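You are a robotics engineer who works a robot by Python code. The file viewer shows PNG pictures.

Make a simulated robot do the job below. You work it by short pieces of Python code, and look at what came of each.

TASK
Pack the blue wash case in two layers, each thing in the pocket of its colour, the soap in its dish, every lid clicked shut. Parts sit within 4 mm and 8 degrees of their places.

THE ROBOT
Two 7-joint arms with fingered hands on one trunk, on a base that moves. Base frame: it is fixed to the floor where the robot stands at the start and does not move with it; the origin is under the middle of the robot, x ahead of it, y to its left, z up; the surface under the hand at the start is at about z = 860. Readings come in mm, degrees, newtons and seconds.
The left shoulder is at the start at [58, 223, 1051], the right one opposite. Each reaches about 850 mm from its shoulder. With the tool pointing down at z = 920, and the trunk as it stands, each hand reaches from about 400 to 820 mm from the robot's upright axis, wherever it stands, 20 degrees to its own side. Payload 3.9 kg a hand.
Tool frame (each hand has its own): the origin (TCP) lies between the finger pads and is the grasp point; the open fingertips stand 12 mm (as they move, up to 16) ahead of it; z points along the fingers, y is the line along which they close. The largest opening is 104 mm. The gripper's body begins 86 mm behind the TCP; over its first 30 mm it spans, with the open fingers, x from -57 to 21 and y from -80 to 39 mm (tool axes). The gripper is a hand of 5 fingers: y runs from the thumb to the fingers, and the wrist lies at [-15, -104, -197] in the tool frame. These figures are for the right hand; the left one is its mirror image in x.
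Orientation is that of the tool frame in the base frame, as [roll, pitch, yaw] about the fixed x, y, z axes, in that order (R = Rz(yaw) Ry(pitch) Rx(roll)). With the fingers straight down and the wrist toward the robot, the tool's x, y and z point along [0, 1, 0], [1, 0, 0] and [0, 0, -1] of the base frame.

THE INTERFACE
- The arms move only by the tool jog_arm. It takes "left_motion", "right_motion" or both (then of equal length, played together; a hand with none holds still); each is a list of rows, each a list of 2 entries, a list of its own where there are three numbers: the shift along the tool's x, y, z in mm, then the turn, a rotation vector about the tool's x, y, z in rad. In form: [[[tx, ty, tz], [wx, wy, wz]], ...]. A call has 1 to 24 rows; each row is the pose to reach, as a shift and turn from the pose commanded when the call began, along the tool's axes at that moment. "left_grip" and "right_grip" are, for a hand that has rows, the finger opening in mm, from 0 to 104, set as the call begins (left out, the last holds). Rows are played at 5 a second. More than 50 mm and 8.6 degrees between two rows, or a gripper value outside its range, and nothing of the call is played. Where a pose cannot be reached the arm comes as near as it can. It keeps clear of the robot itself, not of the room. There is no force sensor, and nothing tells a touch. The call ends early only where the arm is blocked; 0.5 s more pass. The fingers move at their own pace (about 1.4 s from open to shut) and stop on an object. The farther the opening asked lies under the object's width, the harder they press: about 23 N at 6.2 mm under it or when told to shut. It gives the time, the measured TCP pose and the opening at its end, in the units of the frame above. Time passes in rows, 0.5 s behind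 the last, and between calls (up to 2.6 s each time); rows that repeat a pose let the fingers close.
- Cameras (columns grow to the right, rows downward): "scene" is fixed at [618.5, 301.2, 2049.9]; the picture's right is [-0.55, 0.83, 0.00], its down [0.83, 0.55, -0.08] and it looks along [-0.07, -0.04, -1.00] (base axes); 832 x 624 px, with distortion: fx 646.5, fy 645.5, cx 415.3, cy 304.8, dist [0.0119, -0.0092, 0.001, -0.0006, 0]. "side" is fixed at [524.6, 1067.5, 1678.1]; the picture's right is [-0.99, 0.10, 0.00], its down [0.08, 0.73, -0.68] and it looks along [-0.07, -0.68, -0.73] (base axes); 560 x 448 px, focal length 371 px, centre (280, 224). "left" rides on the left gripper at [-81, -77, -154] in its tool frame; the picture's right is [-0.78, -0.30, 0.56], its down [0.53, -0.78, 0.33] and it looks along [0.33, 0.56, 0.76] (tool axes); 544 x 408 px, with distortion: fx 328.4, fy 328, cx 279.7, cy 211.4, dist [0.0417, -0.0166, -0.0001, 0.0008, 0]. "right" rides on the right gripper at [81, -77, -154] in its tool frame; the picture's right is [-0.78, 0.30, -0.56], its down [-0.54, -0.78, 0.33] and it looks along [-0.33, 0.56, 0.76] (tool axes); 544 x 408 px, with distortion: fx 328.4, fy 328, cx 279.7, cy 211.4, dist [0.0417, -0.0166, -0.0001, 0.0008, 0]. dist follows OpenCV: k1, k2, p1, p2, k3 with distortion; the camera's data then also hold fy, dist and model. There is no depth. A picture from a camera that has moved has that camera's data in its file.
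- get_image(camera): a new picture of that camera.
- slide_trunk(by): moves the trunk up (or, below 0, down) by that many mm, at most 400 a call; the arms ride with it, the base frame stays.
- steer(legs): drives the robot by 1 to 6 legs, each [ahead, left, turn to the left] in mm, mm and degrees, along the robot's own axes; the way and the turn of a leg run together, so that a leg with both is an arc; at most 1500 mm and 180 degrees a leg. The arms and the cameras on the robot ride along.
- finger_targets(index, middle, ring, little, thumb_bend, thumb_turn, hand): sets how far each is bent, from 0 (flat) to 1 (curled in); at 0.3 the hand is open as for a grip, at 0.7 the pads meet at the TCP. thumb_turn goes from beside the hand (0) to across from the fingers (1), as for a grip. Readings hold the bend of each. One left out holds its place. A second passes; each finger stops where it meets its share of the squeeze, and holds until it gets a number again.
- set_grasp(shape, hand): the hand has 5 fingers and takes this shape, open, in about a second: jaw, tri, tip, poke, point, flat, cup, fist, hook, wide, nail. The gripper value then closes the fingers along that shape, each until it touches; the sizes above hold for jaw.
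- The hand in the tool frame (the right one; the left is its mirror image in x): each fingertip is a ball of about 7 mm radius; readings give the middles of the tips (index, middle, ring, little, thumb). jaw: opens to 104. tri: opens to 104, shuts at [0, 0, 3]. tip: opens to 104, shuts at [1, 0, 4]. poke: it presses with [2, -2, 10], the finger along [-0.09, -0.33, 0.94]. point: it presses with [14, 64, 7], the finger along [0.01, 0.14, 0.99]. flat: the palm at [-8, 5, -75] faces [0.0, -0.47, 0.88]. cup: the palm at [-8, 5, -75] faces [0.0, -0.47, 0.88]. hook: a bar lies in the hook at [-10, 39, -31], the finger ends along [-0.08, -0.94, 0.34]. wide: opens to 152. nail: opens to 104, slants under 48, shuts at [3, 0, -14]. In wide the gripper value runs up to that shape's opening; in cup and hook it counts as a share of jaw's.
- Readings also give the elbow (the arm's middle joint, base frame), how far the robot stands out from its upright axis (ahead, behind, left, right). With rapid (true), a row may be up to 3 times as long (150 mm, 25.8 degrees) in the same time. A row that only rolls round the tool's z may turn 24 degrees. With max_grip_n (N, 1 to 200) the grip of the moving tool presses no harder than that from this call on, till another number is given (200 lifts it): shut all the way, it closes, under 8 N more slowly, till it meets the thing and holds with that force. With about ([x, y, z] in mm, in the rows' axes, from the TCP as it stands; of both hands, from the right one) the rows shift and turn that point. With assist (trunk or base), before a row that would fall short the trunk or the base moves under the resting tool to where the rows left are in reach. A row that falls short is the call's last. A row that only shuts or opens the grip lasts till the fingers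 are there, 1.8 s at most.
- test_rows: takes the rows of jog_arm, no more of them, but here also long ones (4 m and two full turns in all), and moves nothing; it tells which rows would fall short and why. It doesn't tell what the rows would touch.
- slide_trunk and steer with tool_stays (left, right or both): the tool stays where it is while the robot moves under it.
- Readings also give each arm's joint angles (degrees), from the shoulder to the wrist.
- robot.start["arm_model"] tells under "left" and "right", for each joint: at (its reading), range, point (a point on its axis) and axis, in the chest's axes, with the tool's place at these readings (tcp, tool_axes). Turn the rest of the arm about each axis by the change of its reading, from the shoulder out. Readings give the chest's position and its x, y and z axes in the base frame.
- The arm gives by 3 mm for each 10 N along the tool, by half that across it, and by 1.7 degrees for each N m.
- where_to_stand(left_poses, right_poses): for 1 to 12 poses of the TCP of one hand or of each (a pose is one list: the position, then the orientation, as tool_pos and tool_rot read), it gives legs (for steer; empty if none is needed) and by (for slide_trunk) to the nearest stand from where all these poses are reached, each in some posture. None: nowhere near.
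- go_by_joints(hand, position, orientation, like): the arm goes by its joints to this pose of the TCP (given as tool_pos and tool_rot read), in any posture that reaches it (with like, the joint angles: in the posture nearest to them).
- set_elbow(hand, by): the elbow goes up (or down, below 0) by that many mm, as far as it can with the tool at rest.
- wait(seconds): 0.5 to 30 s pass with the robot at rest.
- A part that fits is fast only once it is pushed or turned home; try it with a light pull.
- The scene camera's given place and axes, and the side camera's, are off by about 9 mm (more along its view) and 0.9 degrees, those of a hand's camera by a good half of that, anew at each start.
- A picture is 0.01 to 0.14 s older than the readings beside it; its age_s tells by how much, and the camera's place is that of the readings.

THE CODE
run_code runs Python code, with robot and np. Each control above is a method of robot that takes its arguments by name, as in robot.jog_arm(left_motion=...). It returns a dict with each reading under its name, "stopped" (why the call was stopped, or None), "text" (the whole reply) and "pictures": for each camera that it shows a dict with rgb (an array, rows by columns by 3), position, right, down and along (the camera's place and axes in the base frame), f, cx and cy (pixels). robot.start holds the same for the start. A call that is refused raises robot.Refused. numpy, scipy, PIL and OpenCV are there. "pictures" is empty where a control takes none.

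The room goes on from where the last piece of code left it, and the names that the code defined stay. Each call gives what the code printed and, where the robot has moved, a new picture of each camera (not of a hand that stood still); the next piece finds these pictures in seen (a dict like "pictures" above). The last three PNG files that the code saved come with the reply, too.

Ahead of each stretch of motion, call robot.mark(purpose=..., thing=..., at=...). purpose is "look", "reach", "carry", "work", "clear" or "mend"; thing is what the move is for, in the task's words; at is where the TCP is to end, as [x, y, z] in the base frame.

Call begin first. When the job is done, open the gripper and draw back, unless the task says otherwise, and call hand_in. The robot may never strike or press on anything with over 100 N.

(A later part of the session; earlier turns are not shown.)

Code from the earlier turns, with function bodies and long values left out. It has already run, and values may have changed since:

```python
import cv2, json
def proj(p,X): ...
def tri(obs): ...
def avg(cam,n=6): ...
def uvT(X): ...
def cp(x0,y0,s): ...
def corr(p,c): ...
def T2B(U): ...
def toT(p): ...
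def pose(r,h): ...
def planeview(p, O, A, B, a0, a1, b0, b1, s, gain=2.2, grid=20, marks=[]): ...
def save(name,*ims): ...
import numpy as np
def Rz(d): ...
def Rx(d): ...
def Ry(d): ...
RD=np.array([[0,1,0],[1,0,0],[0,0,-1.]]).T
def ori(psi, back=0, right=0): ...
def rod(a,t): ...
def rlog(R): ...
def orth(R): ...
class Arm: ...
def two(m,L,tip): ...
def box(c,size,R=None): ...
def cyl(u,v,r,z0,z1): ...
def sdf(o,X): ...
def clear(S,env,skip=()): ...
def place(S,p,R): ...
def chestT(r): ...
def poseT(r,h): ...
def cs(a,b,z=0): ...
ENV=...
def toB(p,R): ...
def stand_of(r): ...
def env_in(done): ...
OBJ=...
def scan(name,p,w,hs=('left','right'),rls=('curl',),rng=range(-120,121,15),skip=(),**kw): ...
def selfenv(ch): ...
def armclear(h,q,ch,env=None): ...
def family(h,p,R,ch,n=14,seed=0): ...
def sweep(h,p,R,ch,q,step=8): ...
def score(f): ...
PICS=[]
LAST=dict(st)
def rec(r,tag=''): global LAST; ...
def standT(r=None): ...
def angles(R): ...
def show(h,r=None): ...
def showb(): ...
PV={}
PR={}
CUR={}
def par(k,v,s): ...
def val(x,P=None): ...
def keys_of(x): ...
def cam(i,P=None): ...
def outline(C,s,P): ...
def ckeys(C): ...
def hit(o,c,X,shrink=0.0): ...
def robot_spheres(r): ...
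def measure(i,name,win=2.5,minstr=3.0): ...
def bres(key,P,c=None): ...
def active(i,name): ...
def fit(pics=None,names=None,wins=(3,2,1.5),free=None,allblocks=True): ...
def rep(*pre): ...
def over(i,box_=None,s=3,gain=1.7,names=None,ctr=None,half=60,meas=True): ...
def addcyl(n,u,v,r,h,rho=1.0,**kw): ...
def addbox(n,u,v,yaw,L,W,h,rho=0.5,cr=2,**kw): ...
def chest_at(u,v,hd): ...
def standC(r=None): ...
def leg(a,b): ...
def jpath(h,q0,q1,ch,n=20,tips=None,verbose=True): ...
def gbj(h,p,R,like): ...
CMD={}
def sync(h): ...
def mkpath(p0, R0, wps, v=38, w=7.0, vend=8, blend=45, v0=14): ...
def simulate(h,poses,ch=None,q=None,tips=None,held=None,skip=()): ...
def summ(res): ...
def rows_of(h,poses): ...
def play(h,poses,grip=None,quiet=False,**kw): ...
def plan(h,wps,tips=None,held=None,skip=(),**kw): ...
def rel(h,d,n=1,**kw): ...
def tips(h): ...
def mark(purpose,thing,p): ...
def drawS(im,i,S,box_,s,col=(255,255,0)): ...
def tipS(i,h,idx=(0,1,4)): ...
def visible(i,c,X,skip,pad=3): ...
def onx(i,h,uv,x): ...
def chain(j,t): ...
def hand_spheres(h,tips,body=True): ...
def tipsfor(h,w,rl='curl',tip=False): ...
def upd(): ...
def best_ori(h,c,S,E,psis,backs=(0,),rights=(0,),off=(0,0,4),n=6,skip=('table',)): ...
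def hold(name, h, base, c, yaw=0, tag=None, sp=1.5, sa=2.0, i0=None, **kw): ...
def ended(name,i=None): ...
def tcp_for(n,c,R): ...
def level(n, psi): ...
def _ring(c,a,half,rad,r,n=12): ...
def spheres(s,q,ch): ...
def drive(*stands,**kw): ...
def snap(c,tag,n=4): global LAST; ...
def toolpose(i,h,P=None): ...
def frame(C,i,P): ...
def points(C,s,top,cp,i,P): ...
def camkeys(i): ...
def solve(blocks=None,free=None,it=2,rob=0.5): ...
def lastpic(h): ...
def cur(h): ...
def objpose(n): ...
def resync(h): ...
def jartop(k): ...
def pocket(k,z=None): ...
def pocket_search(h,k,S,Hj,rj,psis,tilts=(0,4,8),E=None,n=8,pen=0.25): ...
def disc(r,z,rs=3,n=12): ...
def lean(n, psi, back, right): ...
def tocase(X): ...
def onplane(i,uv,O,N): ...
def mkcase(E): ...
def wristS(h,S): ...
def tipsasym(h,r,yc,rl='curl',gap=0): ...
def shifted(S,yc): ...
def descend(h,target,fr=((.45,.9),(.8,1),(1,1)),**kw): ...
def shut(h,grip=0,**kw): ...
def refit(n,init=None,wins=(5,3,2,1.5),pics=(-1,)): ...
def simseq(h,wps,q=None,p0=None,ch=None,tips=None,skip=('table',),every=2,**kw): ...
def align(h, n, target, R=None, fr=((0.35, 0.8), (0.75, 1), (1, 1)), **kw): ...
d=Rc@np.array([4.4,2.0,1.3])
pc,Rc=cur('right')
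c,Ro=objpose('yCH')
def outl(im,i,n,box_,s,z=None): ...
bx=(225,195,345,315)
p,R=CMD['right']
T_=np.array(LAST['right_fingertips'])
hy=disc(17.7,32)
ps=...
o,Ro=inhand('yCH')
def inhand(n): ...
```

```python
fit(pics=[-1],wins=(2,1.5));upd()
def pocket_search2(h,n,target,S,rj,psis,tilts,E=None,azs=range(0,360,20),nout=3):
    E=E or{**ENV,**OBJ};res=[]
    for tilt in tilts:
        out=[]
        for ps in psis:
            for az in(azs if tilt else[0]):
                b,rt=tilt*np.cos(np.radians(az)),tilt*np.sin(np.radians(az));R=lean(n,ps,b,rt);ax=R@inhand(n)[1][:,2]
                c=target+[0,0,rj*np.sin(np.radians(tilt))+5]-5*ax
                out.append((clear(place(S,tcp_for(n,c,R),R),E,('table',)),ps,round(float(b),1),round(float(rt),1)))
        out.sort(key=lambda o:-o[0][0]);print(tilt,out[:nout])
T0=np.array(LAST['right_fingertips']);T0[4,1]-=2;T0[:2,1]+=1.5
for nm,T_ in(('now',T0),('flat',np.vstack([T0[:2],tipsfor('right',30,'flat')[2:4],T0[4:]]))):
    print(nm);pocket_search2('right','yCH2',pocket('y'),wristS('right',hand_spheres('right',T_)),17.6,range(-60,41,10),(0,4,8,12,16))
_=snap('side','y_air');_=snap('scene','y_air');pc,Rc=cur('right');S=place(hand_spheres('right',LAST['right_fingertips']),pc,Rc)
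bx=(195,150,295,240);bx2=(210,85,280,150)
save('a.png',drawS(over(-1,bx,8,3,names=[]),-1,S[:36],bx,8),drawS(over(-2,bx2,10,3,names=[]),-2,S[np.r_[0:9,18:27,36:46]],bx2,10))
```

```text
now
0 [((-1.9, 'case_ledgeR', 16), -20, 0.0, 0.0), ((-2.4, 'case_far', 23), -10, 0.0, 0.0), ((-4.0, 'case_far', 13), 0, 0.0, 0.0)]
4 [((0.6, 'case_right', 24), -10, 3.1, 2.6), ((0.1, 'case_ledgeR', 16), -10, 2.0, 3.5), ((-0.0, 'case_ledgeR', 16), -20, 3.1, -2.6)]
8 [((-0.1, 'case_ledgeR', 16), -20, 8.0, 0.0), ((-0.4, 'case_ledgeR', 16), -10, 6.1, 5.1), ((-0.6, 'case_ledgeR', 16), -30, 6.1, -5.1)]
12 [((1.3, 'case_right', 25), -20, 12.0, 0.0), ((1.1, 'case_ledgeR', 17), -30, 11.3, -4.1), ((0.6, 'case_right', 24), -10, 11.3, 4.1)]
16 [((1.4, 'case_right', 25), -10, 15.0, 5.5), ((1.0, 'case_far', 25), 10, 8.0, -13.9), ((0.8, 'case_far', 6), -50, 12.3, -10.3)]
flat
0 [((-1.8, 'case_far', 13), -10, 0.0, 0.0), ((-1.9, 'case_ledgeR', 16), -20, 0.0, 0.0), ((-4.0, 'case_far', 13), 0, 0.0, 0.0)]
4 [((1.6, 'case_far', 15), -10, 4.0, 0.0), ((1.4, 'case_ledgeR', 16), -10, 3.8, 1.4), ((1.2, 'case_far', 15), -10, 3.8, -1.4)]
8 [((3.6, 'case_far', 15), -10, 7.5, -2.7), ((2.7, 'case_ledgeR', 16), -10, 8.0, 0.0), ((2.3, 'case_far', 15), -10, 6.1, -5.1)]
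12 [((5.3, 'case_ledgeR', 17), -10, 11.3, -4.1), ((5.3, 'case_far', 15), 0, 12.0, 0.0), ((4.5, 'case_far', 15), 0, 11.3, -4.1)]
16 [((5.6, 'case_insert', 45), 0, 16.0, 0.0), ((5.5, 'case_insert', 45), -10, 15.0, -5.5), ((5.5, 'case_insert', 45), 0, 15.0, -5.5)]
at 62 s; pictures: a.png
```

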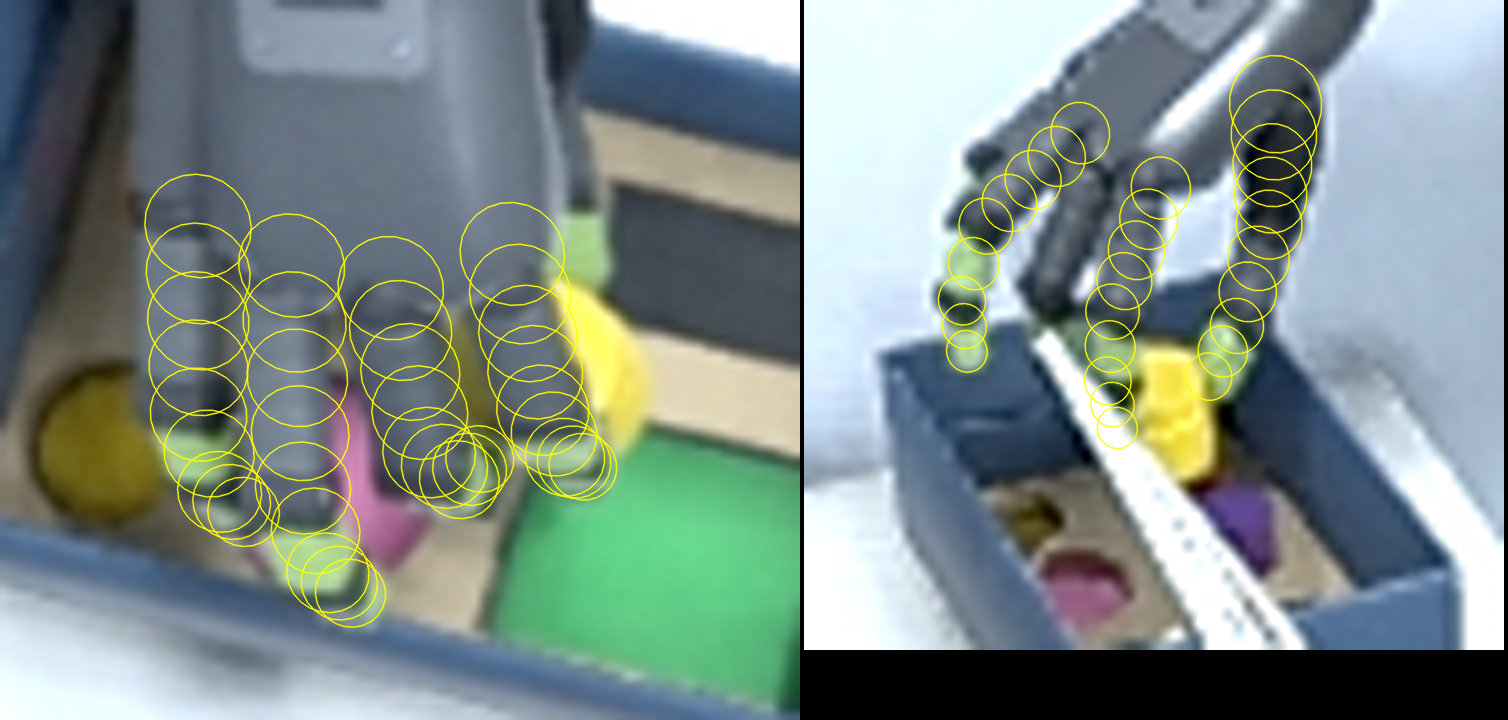

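```python
Tf=np.vstack([T0[:2],tipsfor('right',30,'flat')[2:4],T0[4:]])
Rp=lean('yCH2',-7,9,-2);ax=Rp@inhand('yCH2')[1][:,2];cy=pocket('y')+[0,0,17.6*np.sin(np.radians(9.2))+5]-5*ax;pp=tcp_for('yCH2',cy,Rp);print(angles(Rp),pp)
resync('right');p,R=CMD['right'];ch=chestT(LAST)
F=sweep('right',p,R,ch,LAST['right_joint angles'],10)
for f in F[::2]:
    ps=mkpath(p,R,[(pp+[-8,8,90],Rp),(pp,Rp)]);res=simulate('right',ps,q=f[0],tips=Tf,skip=('table',))
    print(f[0].round().astype(int),f[3].round(),f[2][:2],'->',res[-1]['q'].round().astype(int),'minj6 %.0f'%min(abs(r_['q'][5]) for r_ in res),'m %.0f'%min(r_['m'] for r_ in res),min(r_['arm'] for r_ in res)[:2],min(r_['hand'] for r_ in res))
```

```text
[-6.99 15.93 -1.94] [ 501.44 -305.18  892.52]
[ 154  142 -128  125   73  -85  -24] [ 118. -156. 1032.] (98.6, 'wallR') -> [ 146  145 -136  104   68  -46  -29] minj6 46 m 2 (34.8, 'wallR') (4.2, 'case_far', 15)
[ 135  132 -126  125   81  -67  -20] [  76. -197. 1108.] (100.0, 'wallR') -> [ 144  143 -137  104   69  -44  -28] minj6 44 m 4 (35.0, 'wallR') (4.2, 'case_far', 15)
[ 114  124 -118  125   87  -50  -18] [  64. -224. 1187.] (92.4, 'wallR') -> [ 126  128 -141  104   75  -23  -16] minj6 23 m 6 (37.6, 'wallR') (4.2, 'case_far', 15)
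[  91  119 -106  125   93  -37  -18] [  71. -239. 1254.] (78.4, 'wallR') -> [ 107  116 -139  104   65   -7    6] minj6 7 m 8 (41.8, 'wallR') (4.2, 'case_far', 15)
[ 68 117 -93 125 100 -25 -20] [  90. -244. 1310.] (73.4, 'wallR') -> [ 102  114 -137  104   53   -5   21] minj6 5 m 10 (37.8, 'wallR') (4.2, 'case_far', 15)
[ 48 118 -80 125 111 -16 -28] [ 115. -244. 1355.] (73.5, 'wallR') -> [  53  103 -105  104  106   15  -18] minj6 2 m 20 (37.1, 'wallR') (4.2, 'case_far', 15)
[ 35 119 -73 125 129 -10 -43] [ 136. -241. 1383.] (75.7, 'wallR') -> [  85  108 -128  104  120    6  -40] minj6 1 m 19 (34.4, 'wallR') (4.2, 'case_far', 15)
[ 28 120 -69 125 151  -7 -63] [ 149. -239. 1397.] (77.9, 'wallR') -> [  92  110 -132  104  143    3  -66] minj6 1 m 11 (37.9, 'wallR') (4.2, 'case_far', 15)
at 62 s; pictures: none, as the robot has not moved
```

```python
hy=disc(17.7,30);hy[:,:2]+=[-2.4,13.3];hy[:,2]-=0.115*(hy[:,1]-13.3)*-1
wp=[(pp+[-12,12,95],Rp),(pp+[-4,3,48],Rp),(pp+[-0.5,0,22],Rp)]
ps=plan('right',wp,tips=T0,held=hy,skip=('table',),blend=25,vend=6)
print(robot.test_rows(right_motion=rows_of('right',ps+[(pp,Rp)]))['text'][:200])
for r_,x in zip(simulate('right',ps,tips=T0,held=hy,skip=('table',)),ps):print(x[0].round(),r_['hand'],r_['held'][:2])
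```

```text
rows 9 ikerr 0.0 margin 17 arm (40.1, 'wallR', 8) hand (0.8, 'case_right', 8) held (6.7, 'case_ledgeR', 8) other 336 qend [  97  114 -130  106   62   -6   13]
every row is in reach
right fingertips at the last pose, as now bent (base frame): [[603.0, -142.0, 897.0], [606.0, -163.0, 896.0], [636.0, -175.0, 926.0], [624.0, -194.0, 939.0], [564.0, -154.0, 891.
[ 481. -200.  998.] (54.7, 'case_far', 17) (45.8, 'case_far')
[ 482. -220.  995.] (54.0, 'case_far', 17) (43.8, 'case_far')
[ 485. -247.  992.] (52.7, 'case_far', 8) (41.3, 'case_far')
[ 488. -274.  990.] (51.1, 'case_far', 8) (39.3, 'case_far')
[ 491. -294.  976.] (35.3, 'wallR', 35) (27.6, 'case_right')
[ 496. -301.  947.] (13.6, 'case_far', 8) (15.9, 'case_right')
[ 499. -303.  930.] (7.7, 'case_far', 8) (9.4, 'case_ledgeR')
[ 500. -305.  920.] (5.9, 'case_right', 26) (7.4, 'case_ledgeR')
[ 501. -305.  915.] (0.8, 'case_right', 26) (6.7, 'case_ledgeR')
at 62 s; pictures: scene, side
```

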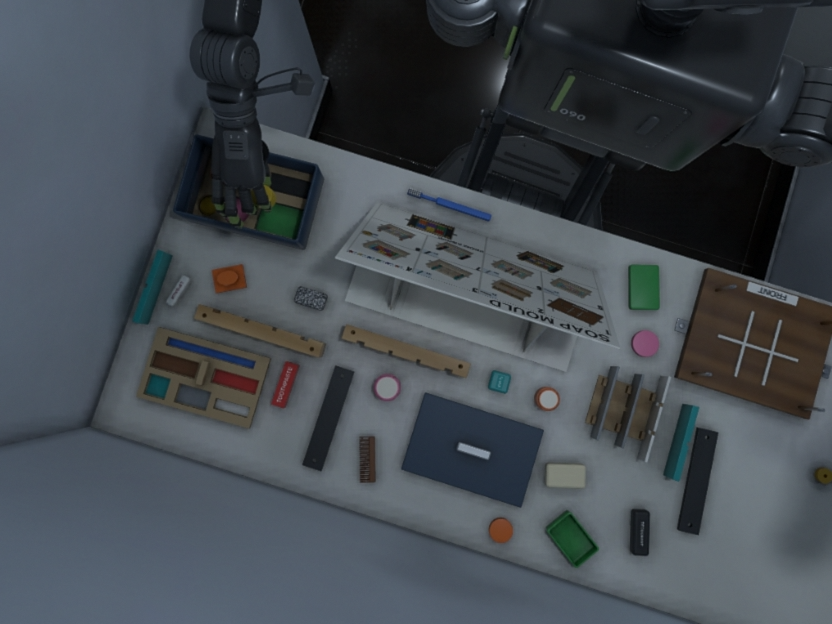

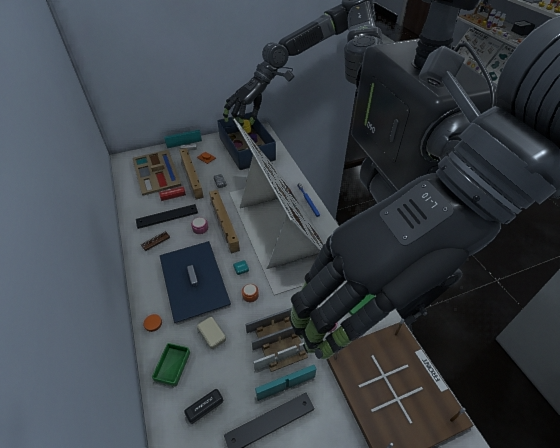

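```python
ps=plan('right',[(pp+[-12,12,95],Rp),(pp+[-5,4,52],Rp),(pp+[-1.5,1,28],Rp)],tips=T0,held=hy,skip=('table',),blend=25,vend=6)
play('right',ps);r=rec(robot.finger_targets(ring=0.,little=0.,hand='right'),'ft');tips('right');_=snap('right','y_pock')
ended('yCH2',len(PICS)-1)
def rehold(n,n2,sp=1.0,sa=2.0):
    C_=dict(CUR[n]);F=C_['fr'];o,Ro=inhand(n);C_['t']=(len(PICS)-1,1e9);ended(n,len(PICS)-1)
    C_['fr']=('tool',F[1],Ro)+tuple(par(f'{n2}.{k}',x,sp) for k,x in zip('xyz',o))+(par(n2+'.rz',0,sa) if 'L' in C_ else 0,par(n2+'.rx',0,sa),par(n2+'.ry',0,sa));CUR[n2]=C_
rehold('yCH2','yCH3');fit(pics=[-1],wins=(3,2,1.5));rep('yCH3','Py','case');c,Ro=objpose('yCH3');print(c,Ro[:,2],pocket('y')-c)
save('a.png',over(-1,(170,170,370,370),5,2.8))
```

```text
rows 9 ikerr 0.0 margin 19 arm (41.3, 'wallR', 8) hand (6.4, 'case_far', 8) held (7.7, 'case_ledgeR', 8) other 336 qend [  95  115 -128  107   63   -7   13]
right p [ 500.4 -306.3  922.1] ang [-7.  16.  -2.1] w 25.9 q [  94  114 -127  106   66   -6   10] elb [  95. -247. 1244.] clr (39.0, 'wallR', 43)
   lag [ 0.42 -2.11  1.58] [-0.17 -0.05 -0.01]
right bend [0.45, 0.45, 0.12, 0.15, 0.78, 1.0] tips [[8.3, 36.9, 7.1], [-13.3, 35.8, 8.4], [-30.6, 84.5, -15.4], [-51.4, 68.1, -30.0], [3.7, -3.1, 2.2]] w 25.9
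yCH3.x=-2.55(0.26) y=12.96(0.36) z=29.64(0.50) rx=-0.35(0.91) ry=0.35(1.42)
Py.a=34.05(0.07) b=-77.87(0.11) r=19.41(0.03)
case.u=483.01(0.19) v=-235.09(0.18) yaw=3.12(0.04) L=141.23(0.13) W=221.26(0.20) h=78.78(0.13) zi=14.09(0.14) zf=4.00(2.00)
[ 520.16 -311.08  896.6 ] [-0.15  0.06  0.99] [  1.07   0.12 -32.28]
at 65 s; pictures: scene, right, side, a.png
```

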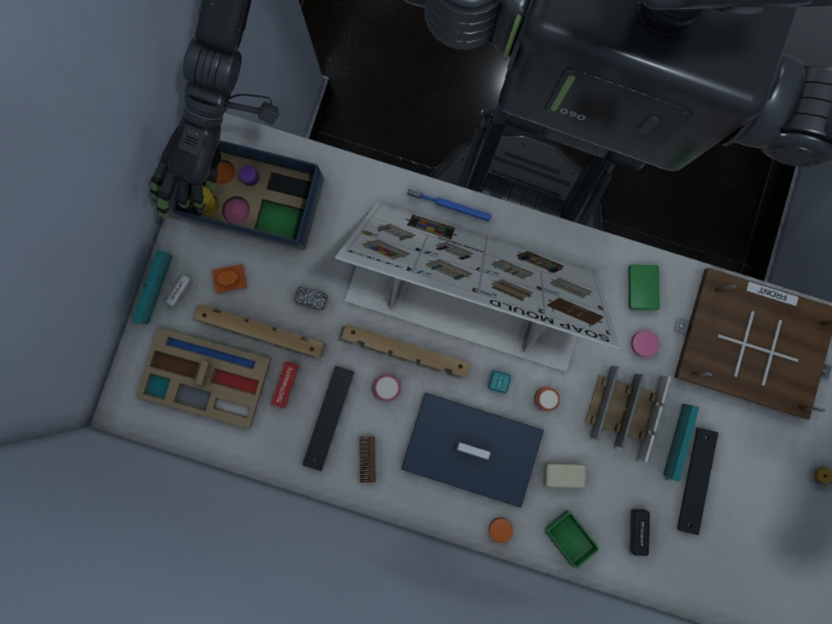

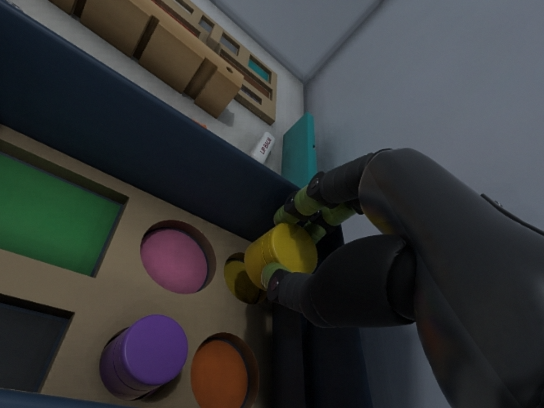

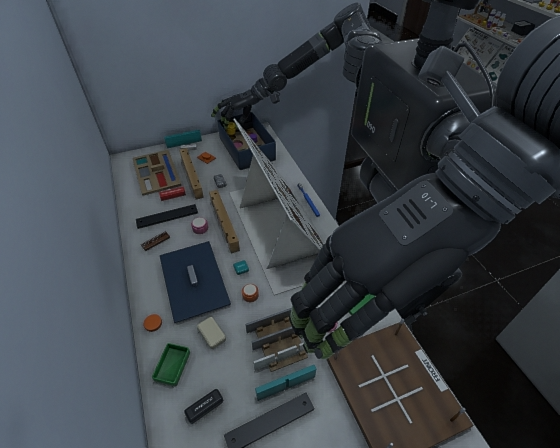

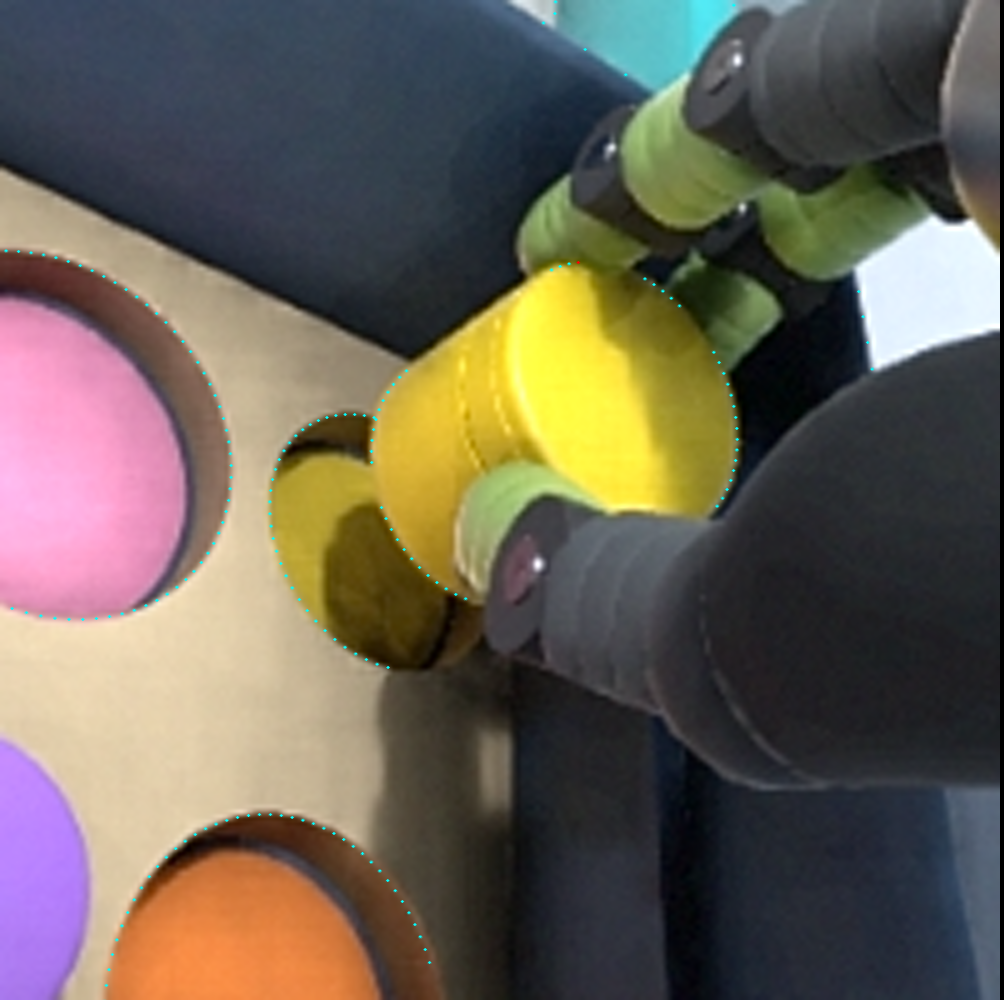

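```python
upd();T0=np.array(LAST['right_fingertips']);T0[4,1]-=2;T0[:2,1]+=1.5;S=hand_spheres('right',T0)
pc,Rc=cur('right');ax=Ro[:,2];tl=np.arccos(ax[2]);cy=pocket('y')+[0,0,16.8*np.sin(tl)+5]-5*ax;pp=tcp_for('yCH3',cy,Rc);print(cy-pocket('y'),pp-pc)
for z in(25,20,15,10,5,0):
    X=place(S,pp+[0,0,z],Rc);print(z,clear(X[:18],ENV,('table',)),clear(X[18:36],ENV,('table',)),clear(X[36:],{**ENV,**OBJ},('table',)))
```

```text
[ 0.73 -0.31  2.72] [  1.82  -0.22 -29.56]
25 (4.6, 'case_far', 15) (16.3, 'case_far', 8) (28.5, 'case_ledgeR', 9)
20 (4.6, 'case_far', 15) (12.9, 'case_right', 8) (26.1, 'case_insert', 9)
15 (4.6, 'case_far', 15) (10.2, 'case_right', 8) (21.1, 'case_insert', 9)
10 (4.3, 'case_ledgeR', 17) (6.3, 'case_right', 7) (16.1, 'case_insert', 9)
5 (4.2, 'case_ledgeR', 17) (3.3, 'case_right', 7) (11.1, 'case_insert', 9)
0 (4.2, 'case_ledgeR', 17) (0.3, 'case_far', 6) (6.1, 'case_insert', 9)
at 65 s; pictures: none, as the robot has not moved
```

```python
descend('right',pp+[0,0,15],fr=((.5,.9),(1,1)),quiet=True);tips('right')
if LAST['right_bend'][2]>0.07:
    r=rec(robot.finger_targets(ring=0.,little=0.,hand='right'),'ft');tips('right')
_=snap('right','y_pock2');fit(pics=[-1],wins=(2,1.5));rep('yCH3');c,Ro=objpose('yCH3');print(cy-c)
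T0=np.array(LAST['right_fingertips']);T0[4,1]-=2;T0[:2,1]+=1.5;X=place(hand_spheres('right',T0),pp,Rc);print(clear(X[:18],ENV,('table',)),clear(X[18:36],ENV,('table',)))
save('a.png',over(-1,(200,190,350,340),5,2.8))
```

```text
d [  1.82  -0.22 -14.56]
right bend [0.45, 0.45, 0.11, 0.14, 0.78, 1.0] tips [[8.3, 36.9, 7.1], [-13.3, 35.8, 8.4], [-31.8, 85.1, -15.7], [-50.8, 69.4, -31.2], [3.7, -3.1, 2.2]] w 26.0
right bend [0.45, 0.45, 0.04, 0.03, 0.78, 1.0] tips [[8.3, 36.9, 7.1], [-13.3, 35.8, 8.4], [-32.3, 93.6, -19.7], [-52.1, 75.8, -34.9], [3.7, -3.1, 2.2]] w 26.0
yCH3.x=-2.64(0.22) y=13.11(0.32) z=29.62(0.46) rx=-0.58(0.76) ry=-0.09(1.27)
[ -1.1   -0.25 -15.23]
(4.2, 'case_ledgeR', 17) (1.4, 'case_right', 6)
at 67 s; pictures: scene, right, side, a.png
```

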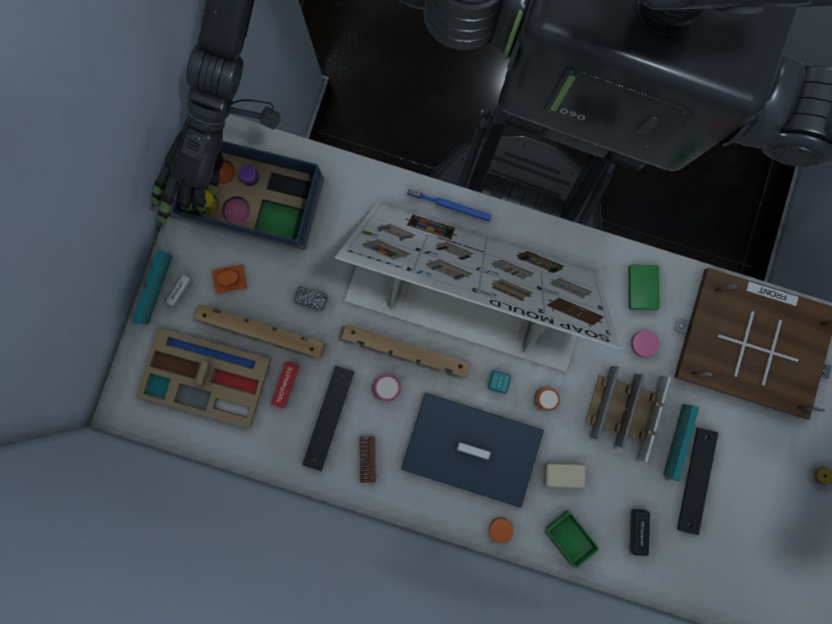

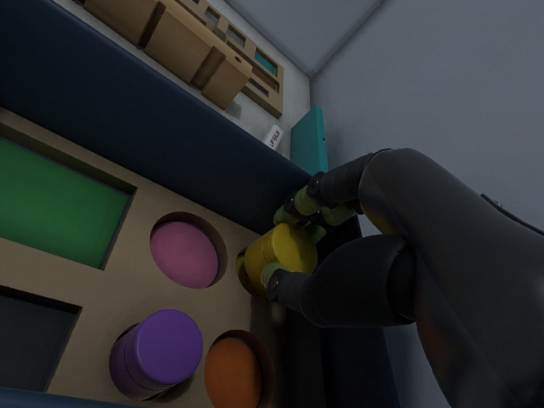

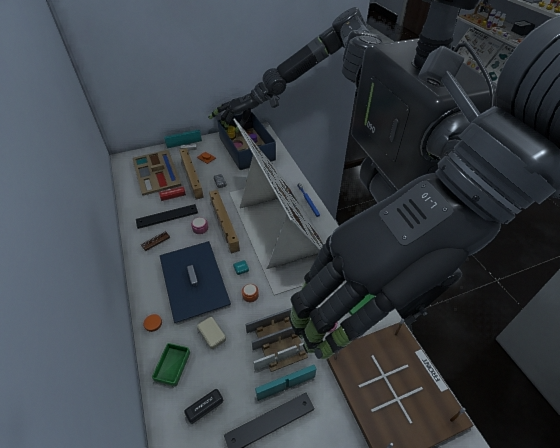

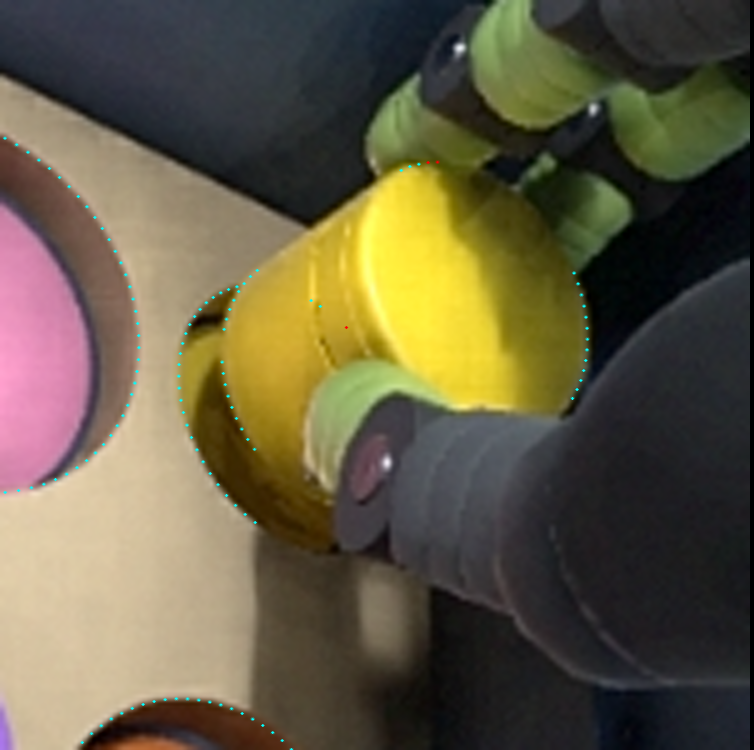

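```python
align('right','yCH3',cy+[0,0,0.4],fr=((.3,1),(.6,1),(.85,1),(1,1)));_=snap('right','y_down')
for k in('Py','Py_r'):ended(k,len(PICS)-1)
ended('yCH3',len(PICS)-1);fit(pics=[-1],wins=(2,1.5));c,Ro=objpose('yCH3');print(cy-c)
save('a.png',over(-1,(200,190,350,340),5,2.8))
```

```text
d [ -1.1   -0.25 -14.83] [0. 0. 0.]
right p [ 502.5 -306.1  893. ] ang [-7.  16.1 -2.2] w 25.5 q [ 103  114 -138  103   61   -4   12] elb [  99. -246. 1222.] clr (38.8, 'wallR', 42)
   lag [ 1.84 -1.41  1.87] [-0.28 -0.14 -0.01]
[-0.1   0.05 -0.47]
at 69 s; pictures: scene, right, side, a.png
```

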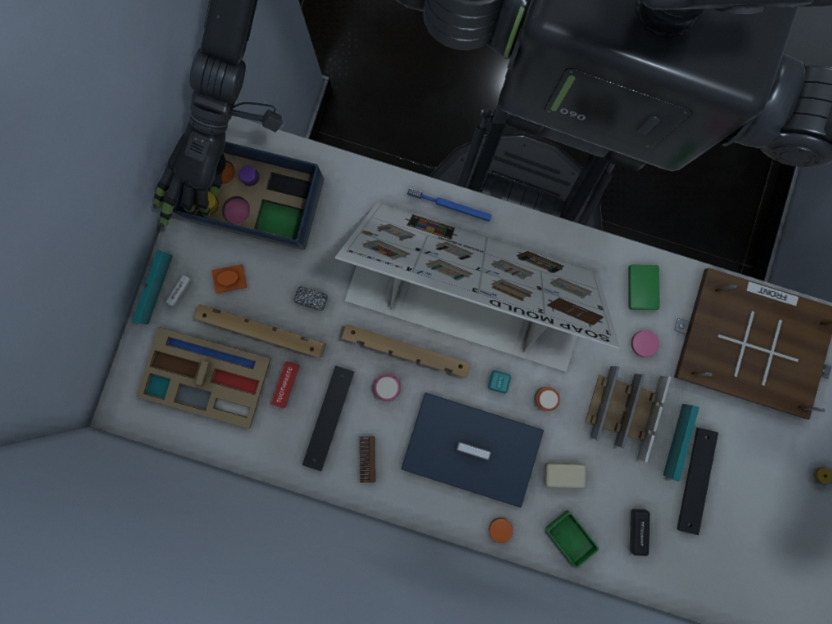

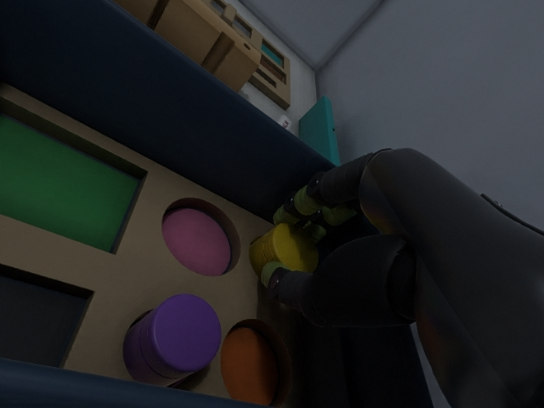

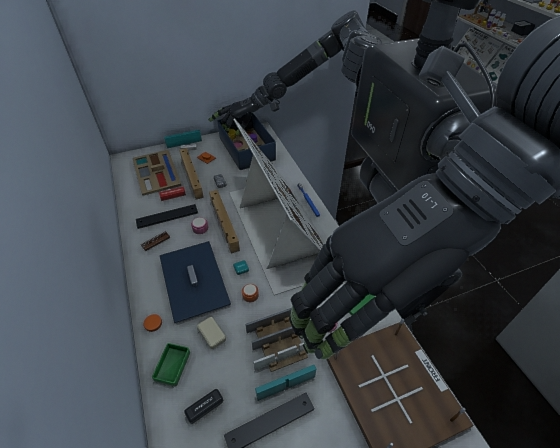

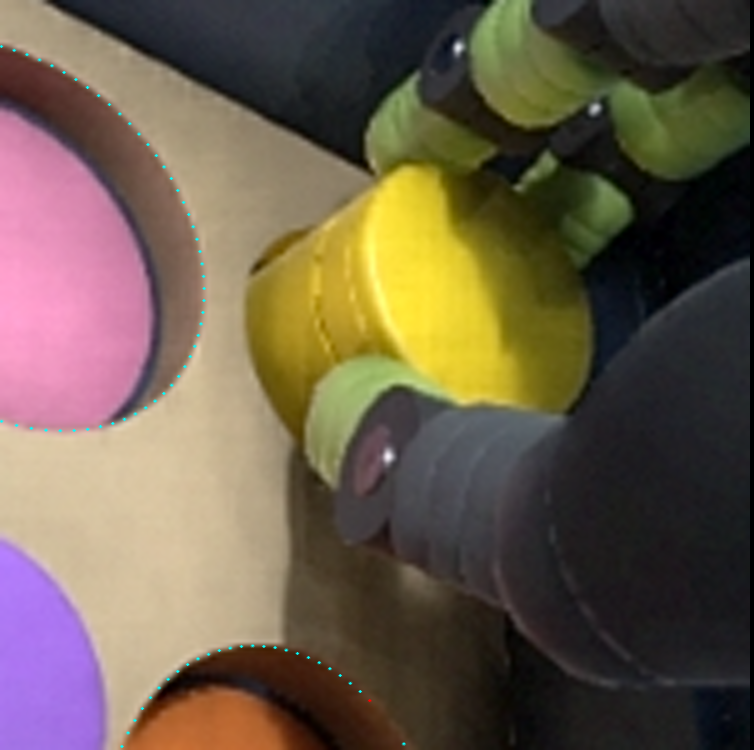

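```python
resync('right');p,R=CMD['right'];mark('clear','yellow jar',p+[-15,15,100])
r=rec(robot.finger_targets(index=.435,middle=.435,thumb_bend=.64,hand='right'),'ft');tips('right');_=snap('right','y_open',2)
ps=plan('right',[(p+[-2,1,35],R),(p+[-15,25,105],R)],skip=('table',),blend=20,vend=12,v0=5)
play('right',ps);_=snap('right','y_left');_=snap('scene','y_left')
c=pocket('y');OBJ['yC']=cyl(c[0],c[1],17.7,c[2],c[2]+32)
save('a.png',over(-3,(200,190,350,340),4,2.8,names=[]),over(-2,(130,230,330,408),3.4,2.8,names=[]))
```

```text
right bend [0.43, 0.43, 0.0, 0.01, 0.35, 0.97] tips [[9.5, 39.5, 6.2], [-14.4, 39.4, 8.8], [-32.9, 98.1, -24.7], [-54.2, 75.9, -36.3], [2.2, -38.2, 5.2]] w 63.9
rows 6 ikerr 0.0 margin 11 arm (41.2, 'wallR', 0) hand (-1.3, 'case_insert', 0) held (999, '', 0) other 336 qend [  86  123 -109  119   71  -17    9]
right p [ 486.3 -280.4  995.2] ang [-6.9 16.  -2.1] w 43.6 q [  84  122 -108  119   72  -16    8] elb [  55. -224. 1269.] clr (63.6, 'wallR', 43)
   lag [-0.48 -0.15 -2.06] [0.09 0.1  0.06]
at 72 s; pictures: scene, right, side, a.png
```

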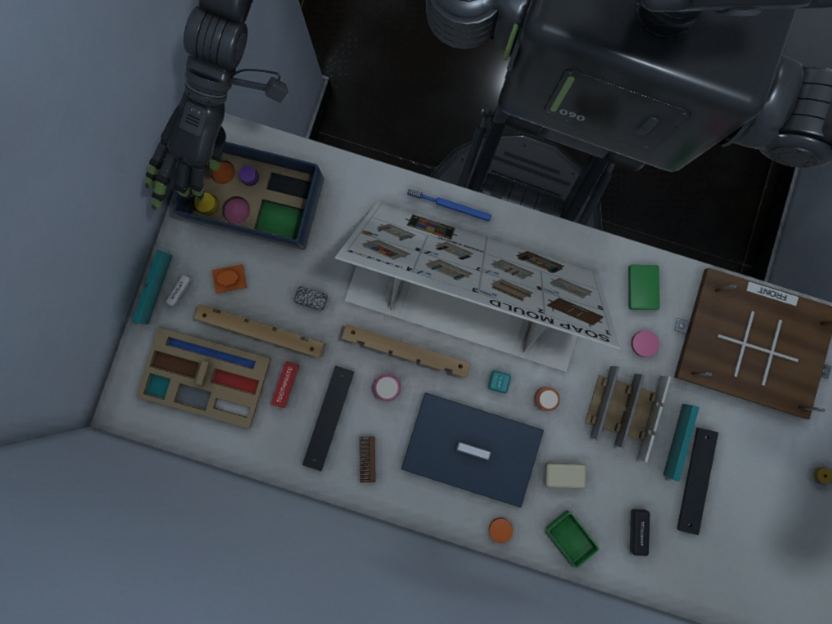

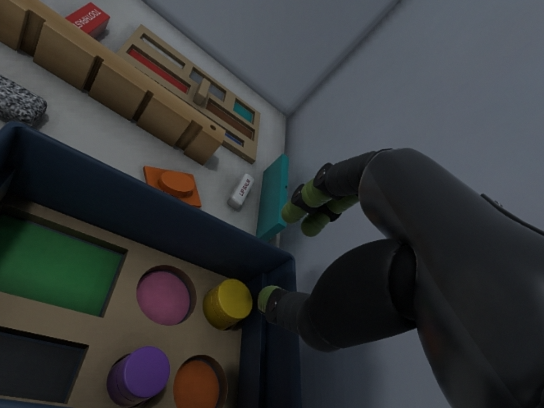

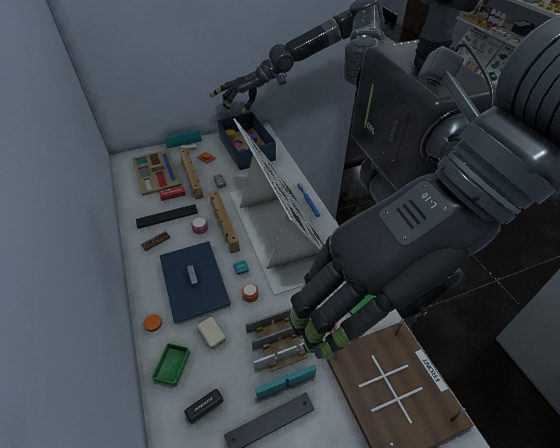

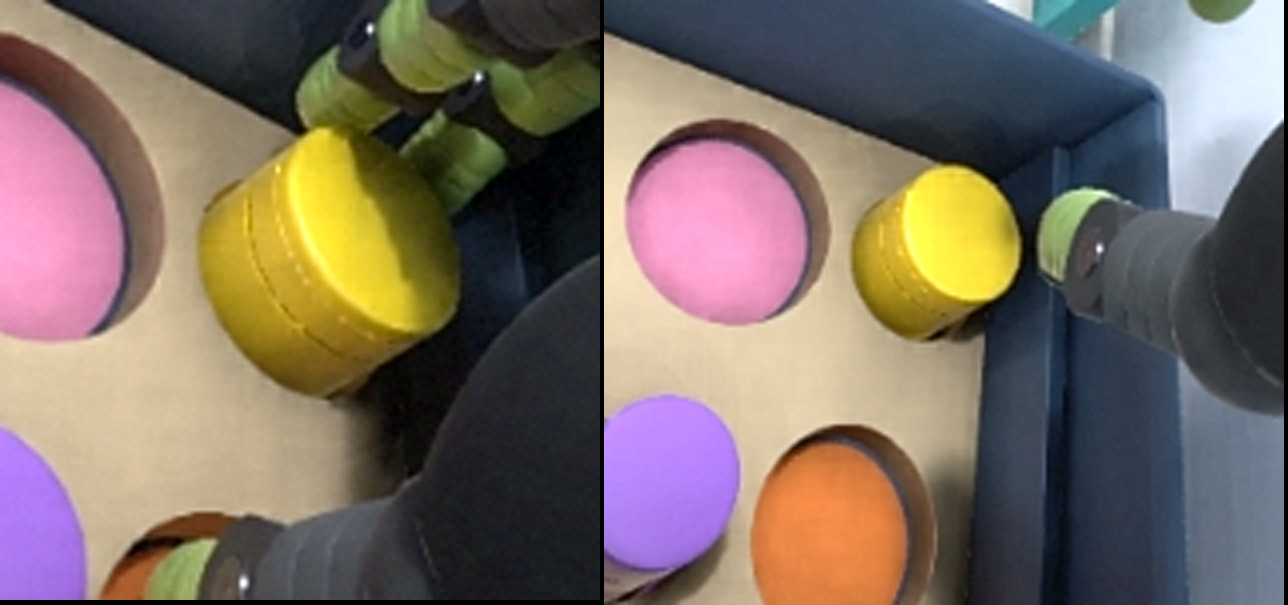

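```python
def seated(n,k,r,hk,i0,pol=None,**kw):
    c=pocket(k);CUR[n]=dict(fr=('6d',par(n+'.u',c[0],2),par(n+'.v',c[1],2),par(n+'.z',c[2],3),0,par(n+'.rx',0,4),par(n+'.ry',0,4)),u=0,v=0,r=r,z0=0,z1=hk,rho=1.0,mode='topfar',t=(i0,1e9),own=(k+'C',),**kw)
    if pol:CUR[n]['pol']=pol
    CUR[n+'_s']={**CUR[n],'mode':'topnear','rho':0,'z1':(hk,-10.6),'pol':(-1,-1,-1),'cams':('left','right')};CUR[n+'_s'].pop('pol');CUR[n+'_s']['lw']=1;CUR.pop(n+'_s')
n0=len(PICS)-2
seated('yS','y','ylid.r','yC.h',n0,(0.5,0.5,-1));ipu=[i for i,p in enumerate(PICS) if p['tag']=='pu_left'][0];seated('puS','pu','pulid.r','puC.h',ipu)
CUR['puS']['mode']='topfar'
fit(pics=range(ipu,len(PICS)),names=['yS','puS'],wins=(3,2,1.5),allblocks=False,free=lambda k:k.startswith(('yS','puS')));fit(pics=[-2,-1],wins=(2,1.5));rep('yS','puS','case');print(pocket('y'),pocket('pu'))
rep('dish','glid','soap','trim','floss','pilid','olid','pijar','ojar','clid','left')
print([(i,p['cam'],p['tag']) for i,p in enumerate(PICS[:14])])
save('a.png',over(10,(20,110,200,260),5,1.8),over(11,(420,80,544,250),4.4,2.2))
```

```text
yS.u=521.63(0.77) v=-310.22(0.73) z=865.73(0.49) rx=0.73(1.51) ry=0.01(1.55)
puS.u=449.88(0.37) v=-254.96(0.39) z=864.94(0.49) rx=0.15(0.74) ry=0.06(0.70)
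case.u=483.07(0.18) v=-235.18(0.17) yaw=3.13(0.03) L=141.25(0.11) W=221.12(0.16) h=79.02(0.11) zi=14.23(0.12) zf=4.00(2.00)
[ 521.28 -311.13  864.05] [ 450.12 -254.9   864.05]
dish.u=896.70(0.39) v=483.25(0.27) yaw=-34.66(0.17) L=54.51(0.25) W=82.55(0.26) h=17.39(0.43)
glid.u=429.89(0.36) v=487.98(0.26) yaw=16.04(0.17) L=82.78(0.20) W=54.72(0.19) h=6.96(0.49)
soap.u=794.16(0.49) v=442.52(0.44) yaw=14.69(0.95) L=38.03(0.76) W=66.26(0.81) h=20.93(0.90)
trim.u=850.09(0.42) v=594.52(0.29) yaw=13.46(0.19) L=76.43(0.24) W=28.55(0.18) h=19.80(0.40)
floss.u=671.56(0.29) v=285.38(0.19) yaw=1.91(0.52) L=35.88(0.18) W=35.83(0.21) h=12.08(0.45)
pilid.u=527.74(0.36) v=518.17(0.26) r=21.97(0.10) h=12.77(0.47)
olid.u=919.50(0.35) v=361.64(0.24) r=20.91(0.07) h=9.42(0.26)
pijar.u=739.56(0.23) v=96.65(0.16) r=24.03(0.04) h=27.07(0.14) rd=18.72(0.03)
ojar.u=675.41(0.31) v=373.83(0.20) r=20.92(0.07) h=26.29(0.24) rd=15.75(0.05)
clid.u=800.20(0.31) v=273.69(0.20) yaw=-0.31(0.06) L=141.86(0.24) W=222.08(0.21) h=9.73(0.21)
left.0=4.38(0.26) 1=2.71(0.24) 2=2.66(0.49) 3=-0.45(0.06) 4=0.04(0.06) 5=-0.70(0.05)
[(0, 'scene', 'start'), (1, 'side', 'start'), (2, 'right', 'start'), (3, 'left', 'start'), (4, 'right', 'leg1'), (5, 'left', 'leg1'), (6, 'right', 'up'), (7, 'left', 'up'), (8, 'scene', 'up'), (9, 'side', 'up'), (10, 'right', 'stand1'), (11, 'left', 'stand1'), (12, 'right', 'gbj'), (13, 'right', 'pulid_hi')]
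at 72 s; pictures: a.png
```

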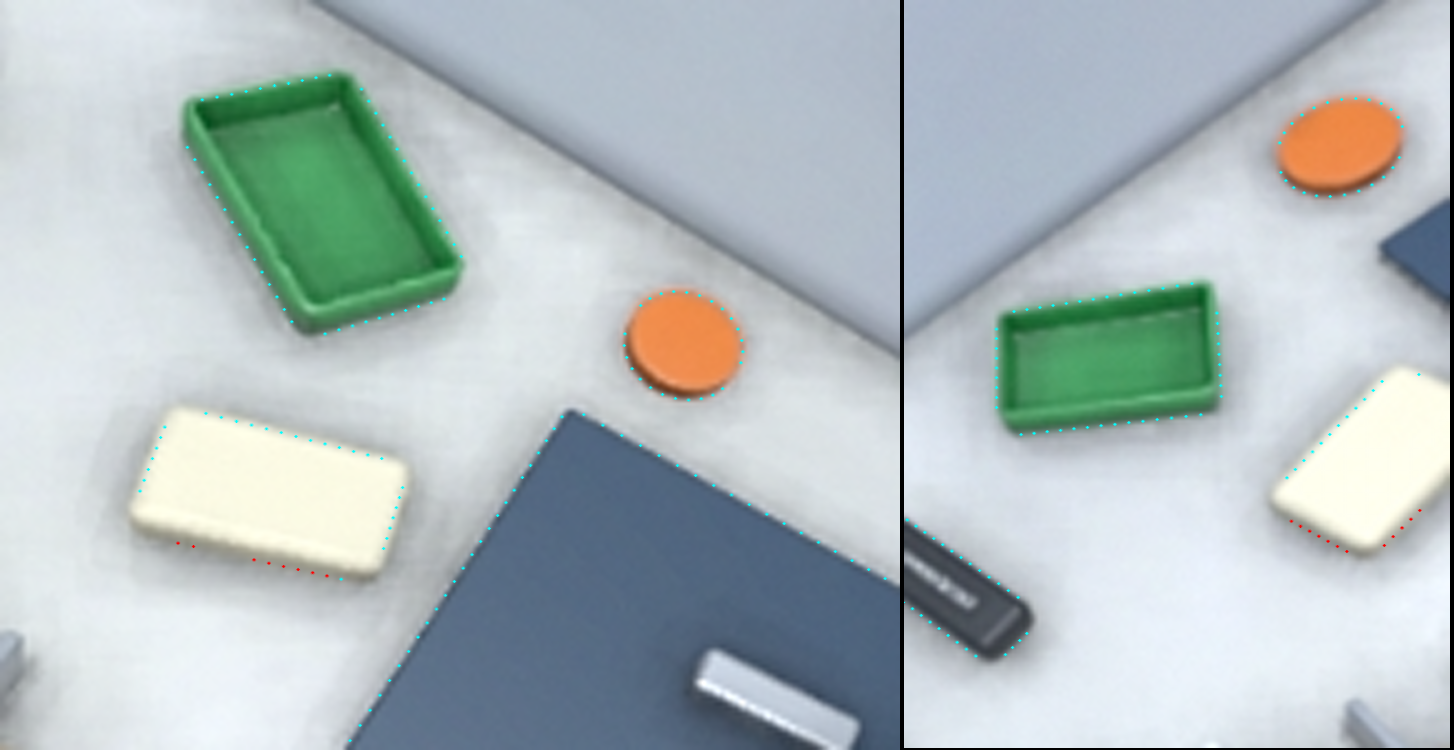

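```python
upd();PV['Pg.W']=85.3;PV['Pg.b']=13.75+85.3/2;PR['Pg.W']=(85.3,.3)
def tipsg(h,w,yc=0,rl='curl',rnd=False):
    T=tipsfor('right',0,'curl' if rl in('curl','same') else 'flat');r=w/2
    yf=yc+(np.sqrt((r+6.2)**2-8.5**2) if rnd else r+6.2);T[0,1]=T[1,1]=yf;T[4,1]=yc-r-6.8
    if rl=='flat':T[2]=[-33,98,-24];T[3]=[-54,76,-36]
    if rl=='same':T[0,0]=6;T[1,0]=-11;T[2]=[-28,yf,0];T[3]=[-43,yf,-17]
    if h=='left':T[:,0]*=-1
    return T
def psearch(h,k,w,yc,rl,Hc,psis,tilts,E,rnd=False,dx=0,azs=None):
    S=shifted(wristS(h,hand_spheres(h,tipsg(h,w,yc,rl,rnd))),yc);out=[]
    for tilt in tilts:
        best=None
        for ps in psis:
            for az in(azs or range(0,360,30)) if tilt else[0]:
                b,rt=tilt*np.cos(np.radians(az)),tilt*np.sin(np.radians(az));R=ori(ps,b,rt)
                p=pocket(k)+[0,0,w/2*np.sin(np.radians(tilt))+5]-R[:,2]*(Hc+4-5)+R[:,0]*dx
                c=clear(place(S,p,R),E,('table',))
                if best is None or c[0]>best[1]:best=(tilt,c[0],c[1][-6:],c[2],ps,round(b),round(rt))
        out.append(best)
    print(h,k,yc,rl,dx,out)
E0={**ENV,**OBJ};cp_=pocket('pi');co=pocket('o');E1={**E0,'piC':cyl(cp_[0],cp_[1],24,864,896)}
E2={**E1,'oC':cyl(co[0],co[1],21,864,896)};E3={**E2,'kC':box(pocket('k')+[0,0,10.5],[28.5,76.5,21],Rz(3))}
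for h in('left','right'):
    for yc,rl in((0,'curl'),(19,'curl'),(19,'flat')):psearch(h,'pi',48,yc,rl,27,range(-100,61,10),(4,8,12,16),E0,True)
    for yc,rl in((0,'curl'),(-15,'curl')):psearch(h,'o',42,yc,rl,27,range(-100,41,10),(0,4,8,12),E1,True)
    for dx in(0,10):
        psearch(h,'k',28.5,0,'curl',16,[3],(8,12,16,20),E2,dx=dx,azs=[180])
        for yc,rl in((0,'curl'),(22,'curl'),(22,'same')):psearch(h,'g',54.5,yc,rl,18,[3],(10,14,18,22),E3,dx=dx,azs=[0])
```

```text
Traceback (most recent call last):
  File "code68", line 2, in <module>
    upd();PV['Pg.W']=85.3;PV['Pg.b']=13.75+85.3/2;PR['Pg.W']=(85.3,.3)
    ~~~^^
  File "code30", line 10, in upd
    OBJ[n]=cyl(g(n,'u'),g(n,'v'),g(n,'r'),z,z+g(n,'h')) if n+'.r' in PV else box([g(n,'u'),g(n,'v'),z+g(n,'h')/2],[g(n,'L'),g(n,'W'),g(n,'h')],Rz(g(n,'yaw')))
                                                                                                                   ~^^^^^^^
  File "code30", line 6, in <lambda>
    z=PV['T.z'];g=lambda n,k:PV[f'{n}.{k}']
                             ~~^^^^^^^^^^^^
KeyError: 'yC.L'
at 72 s; pictures: none, as the robot has not moved
```

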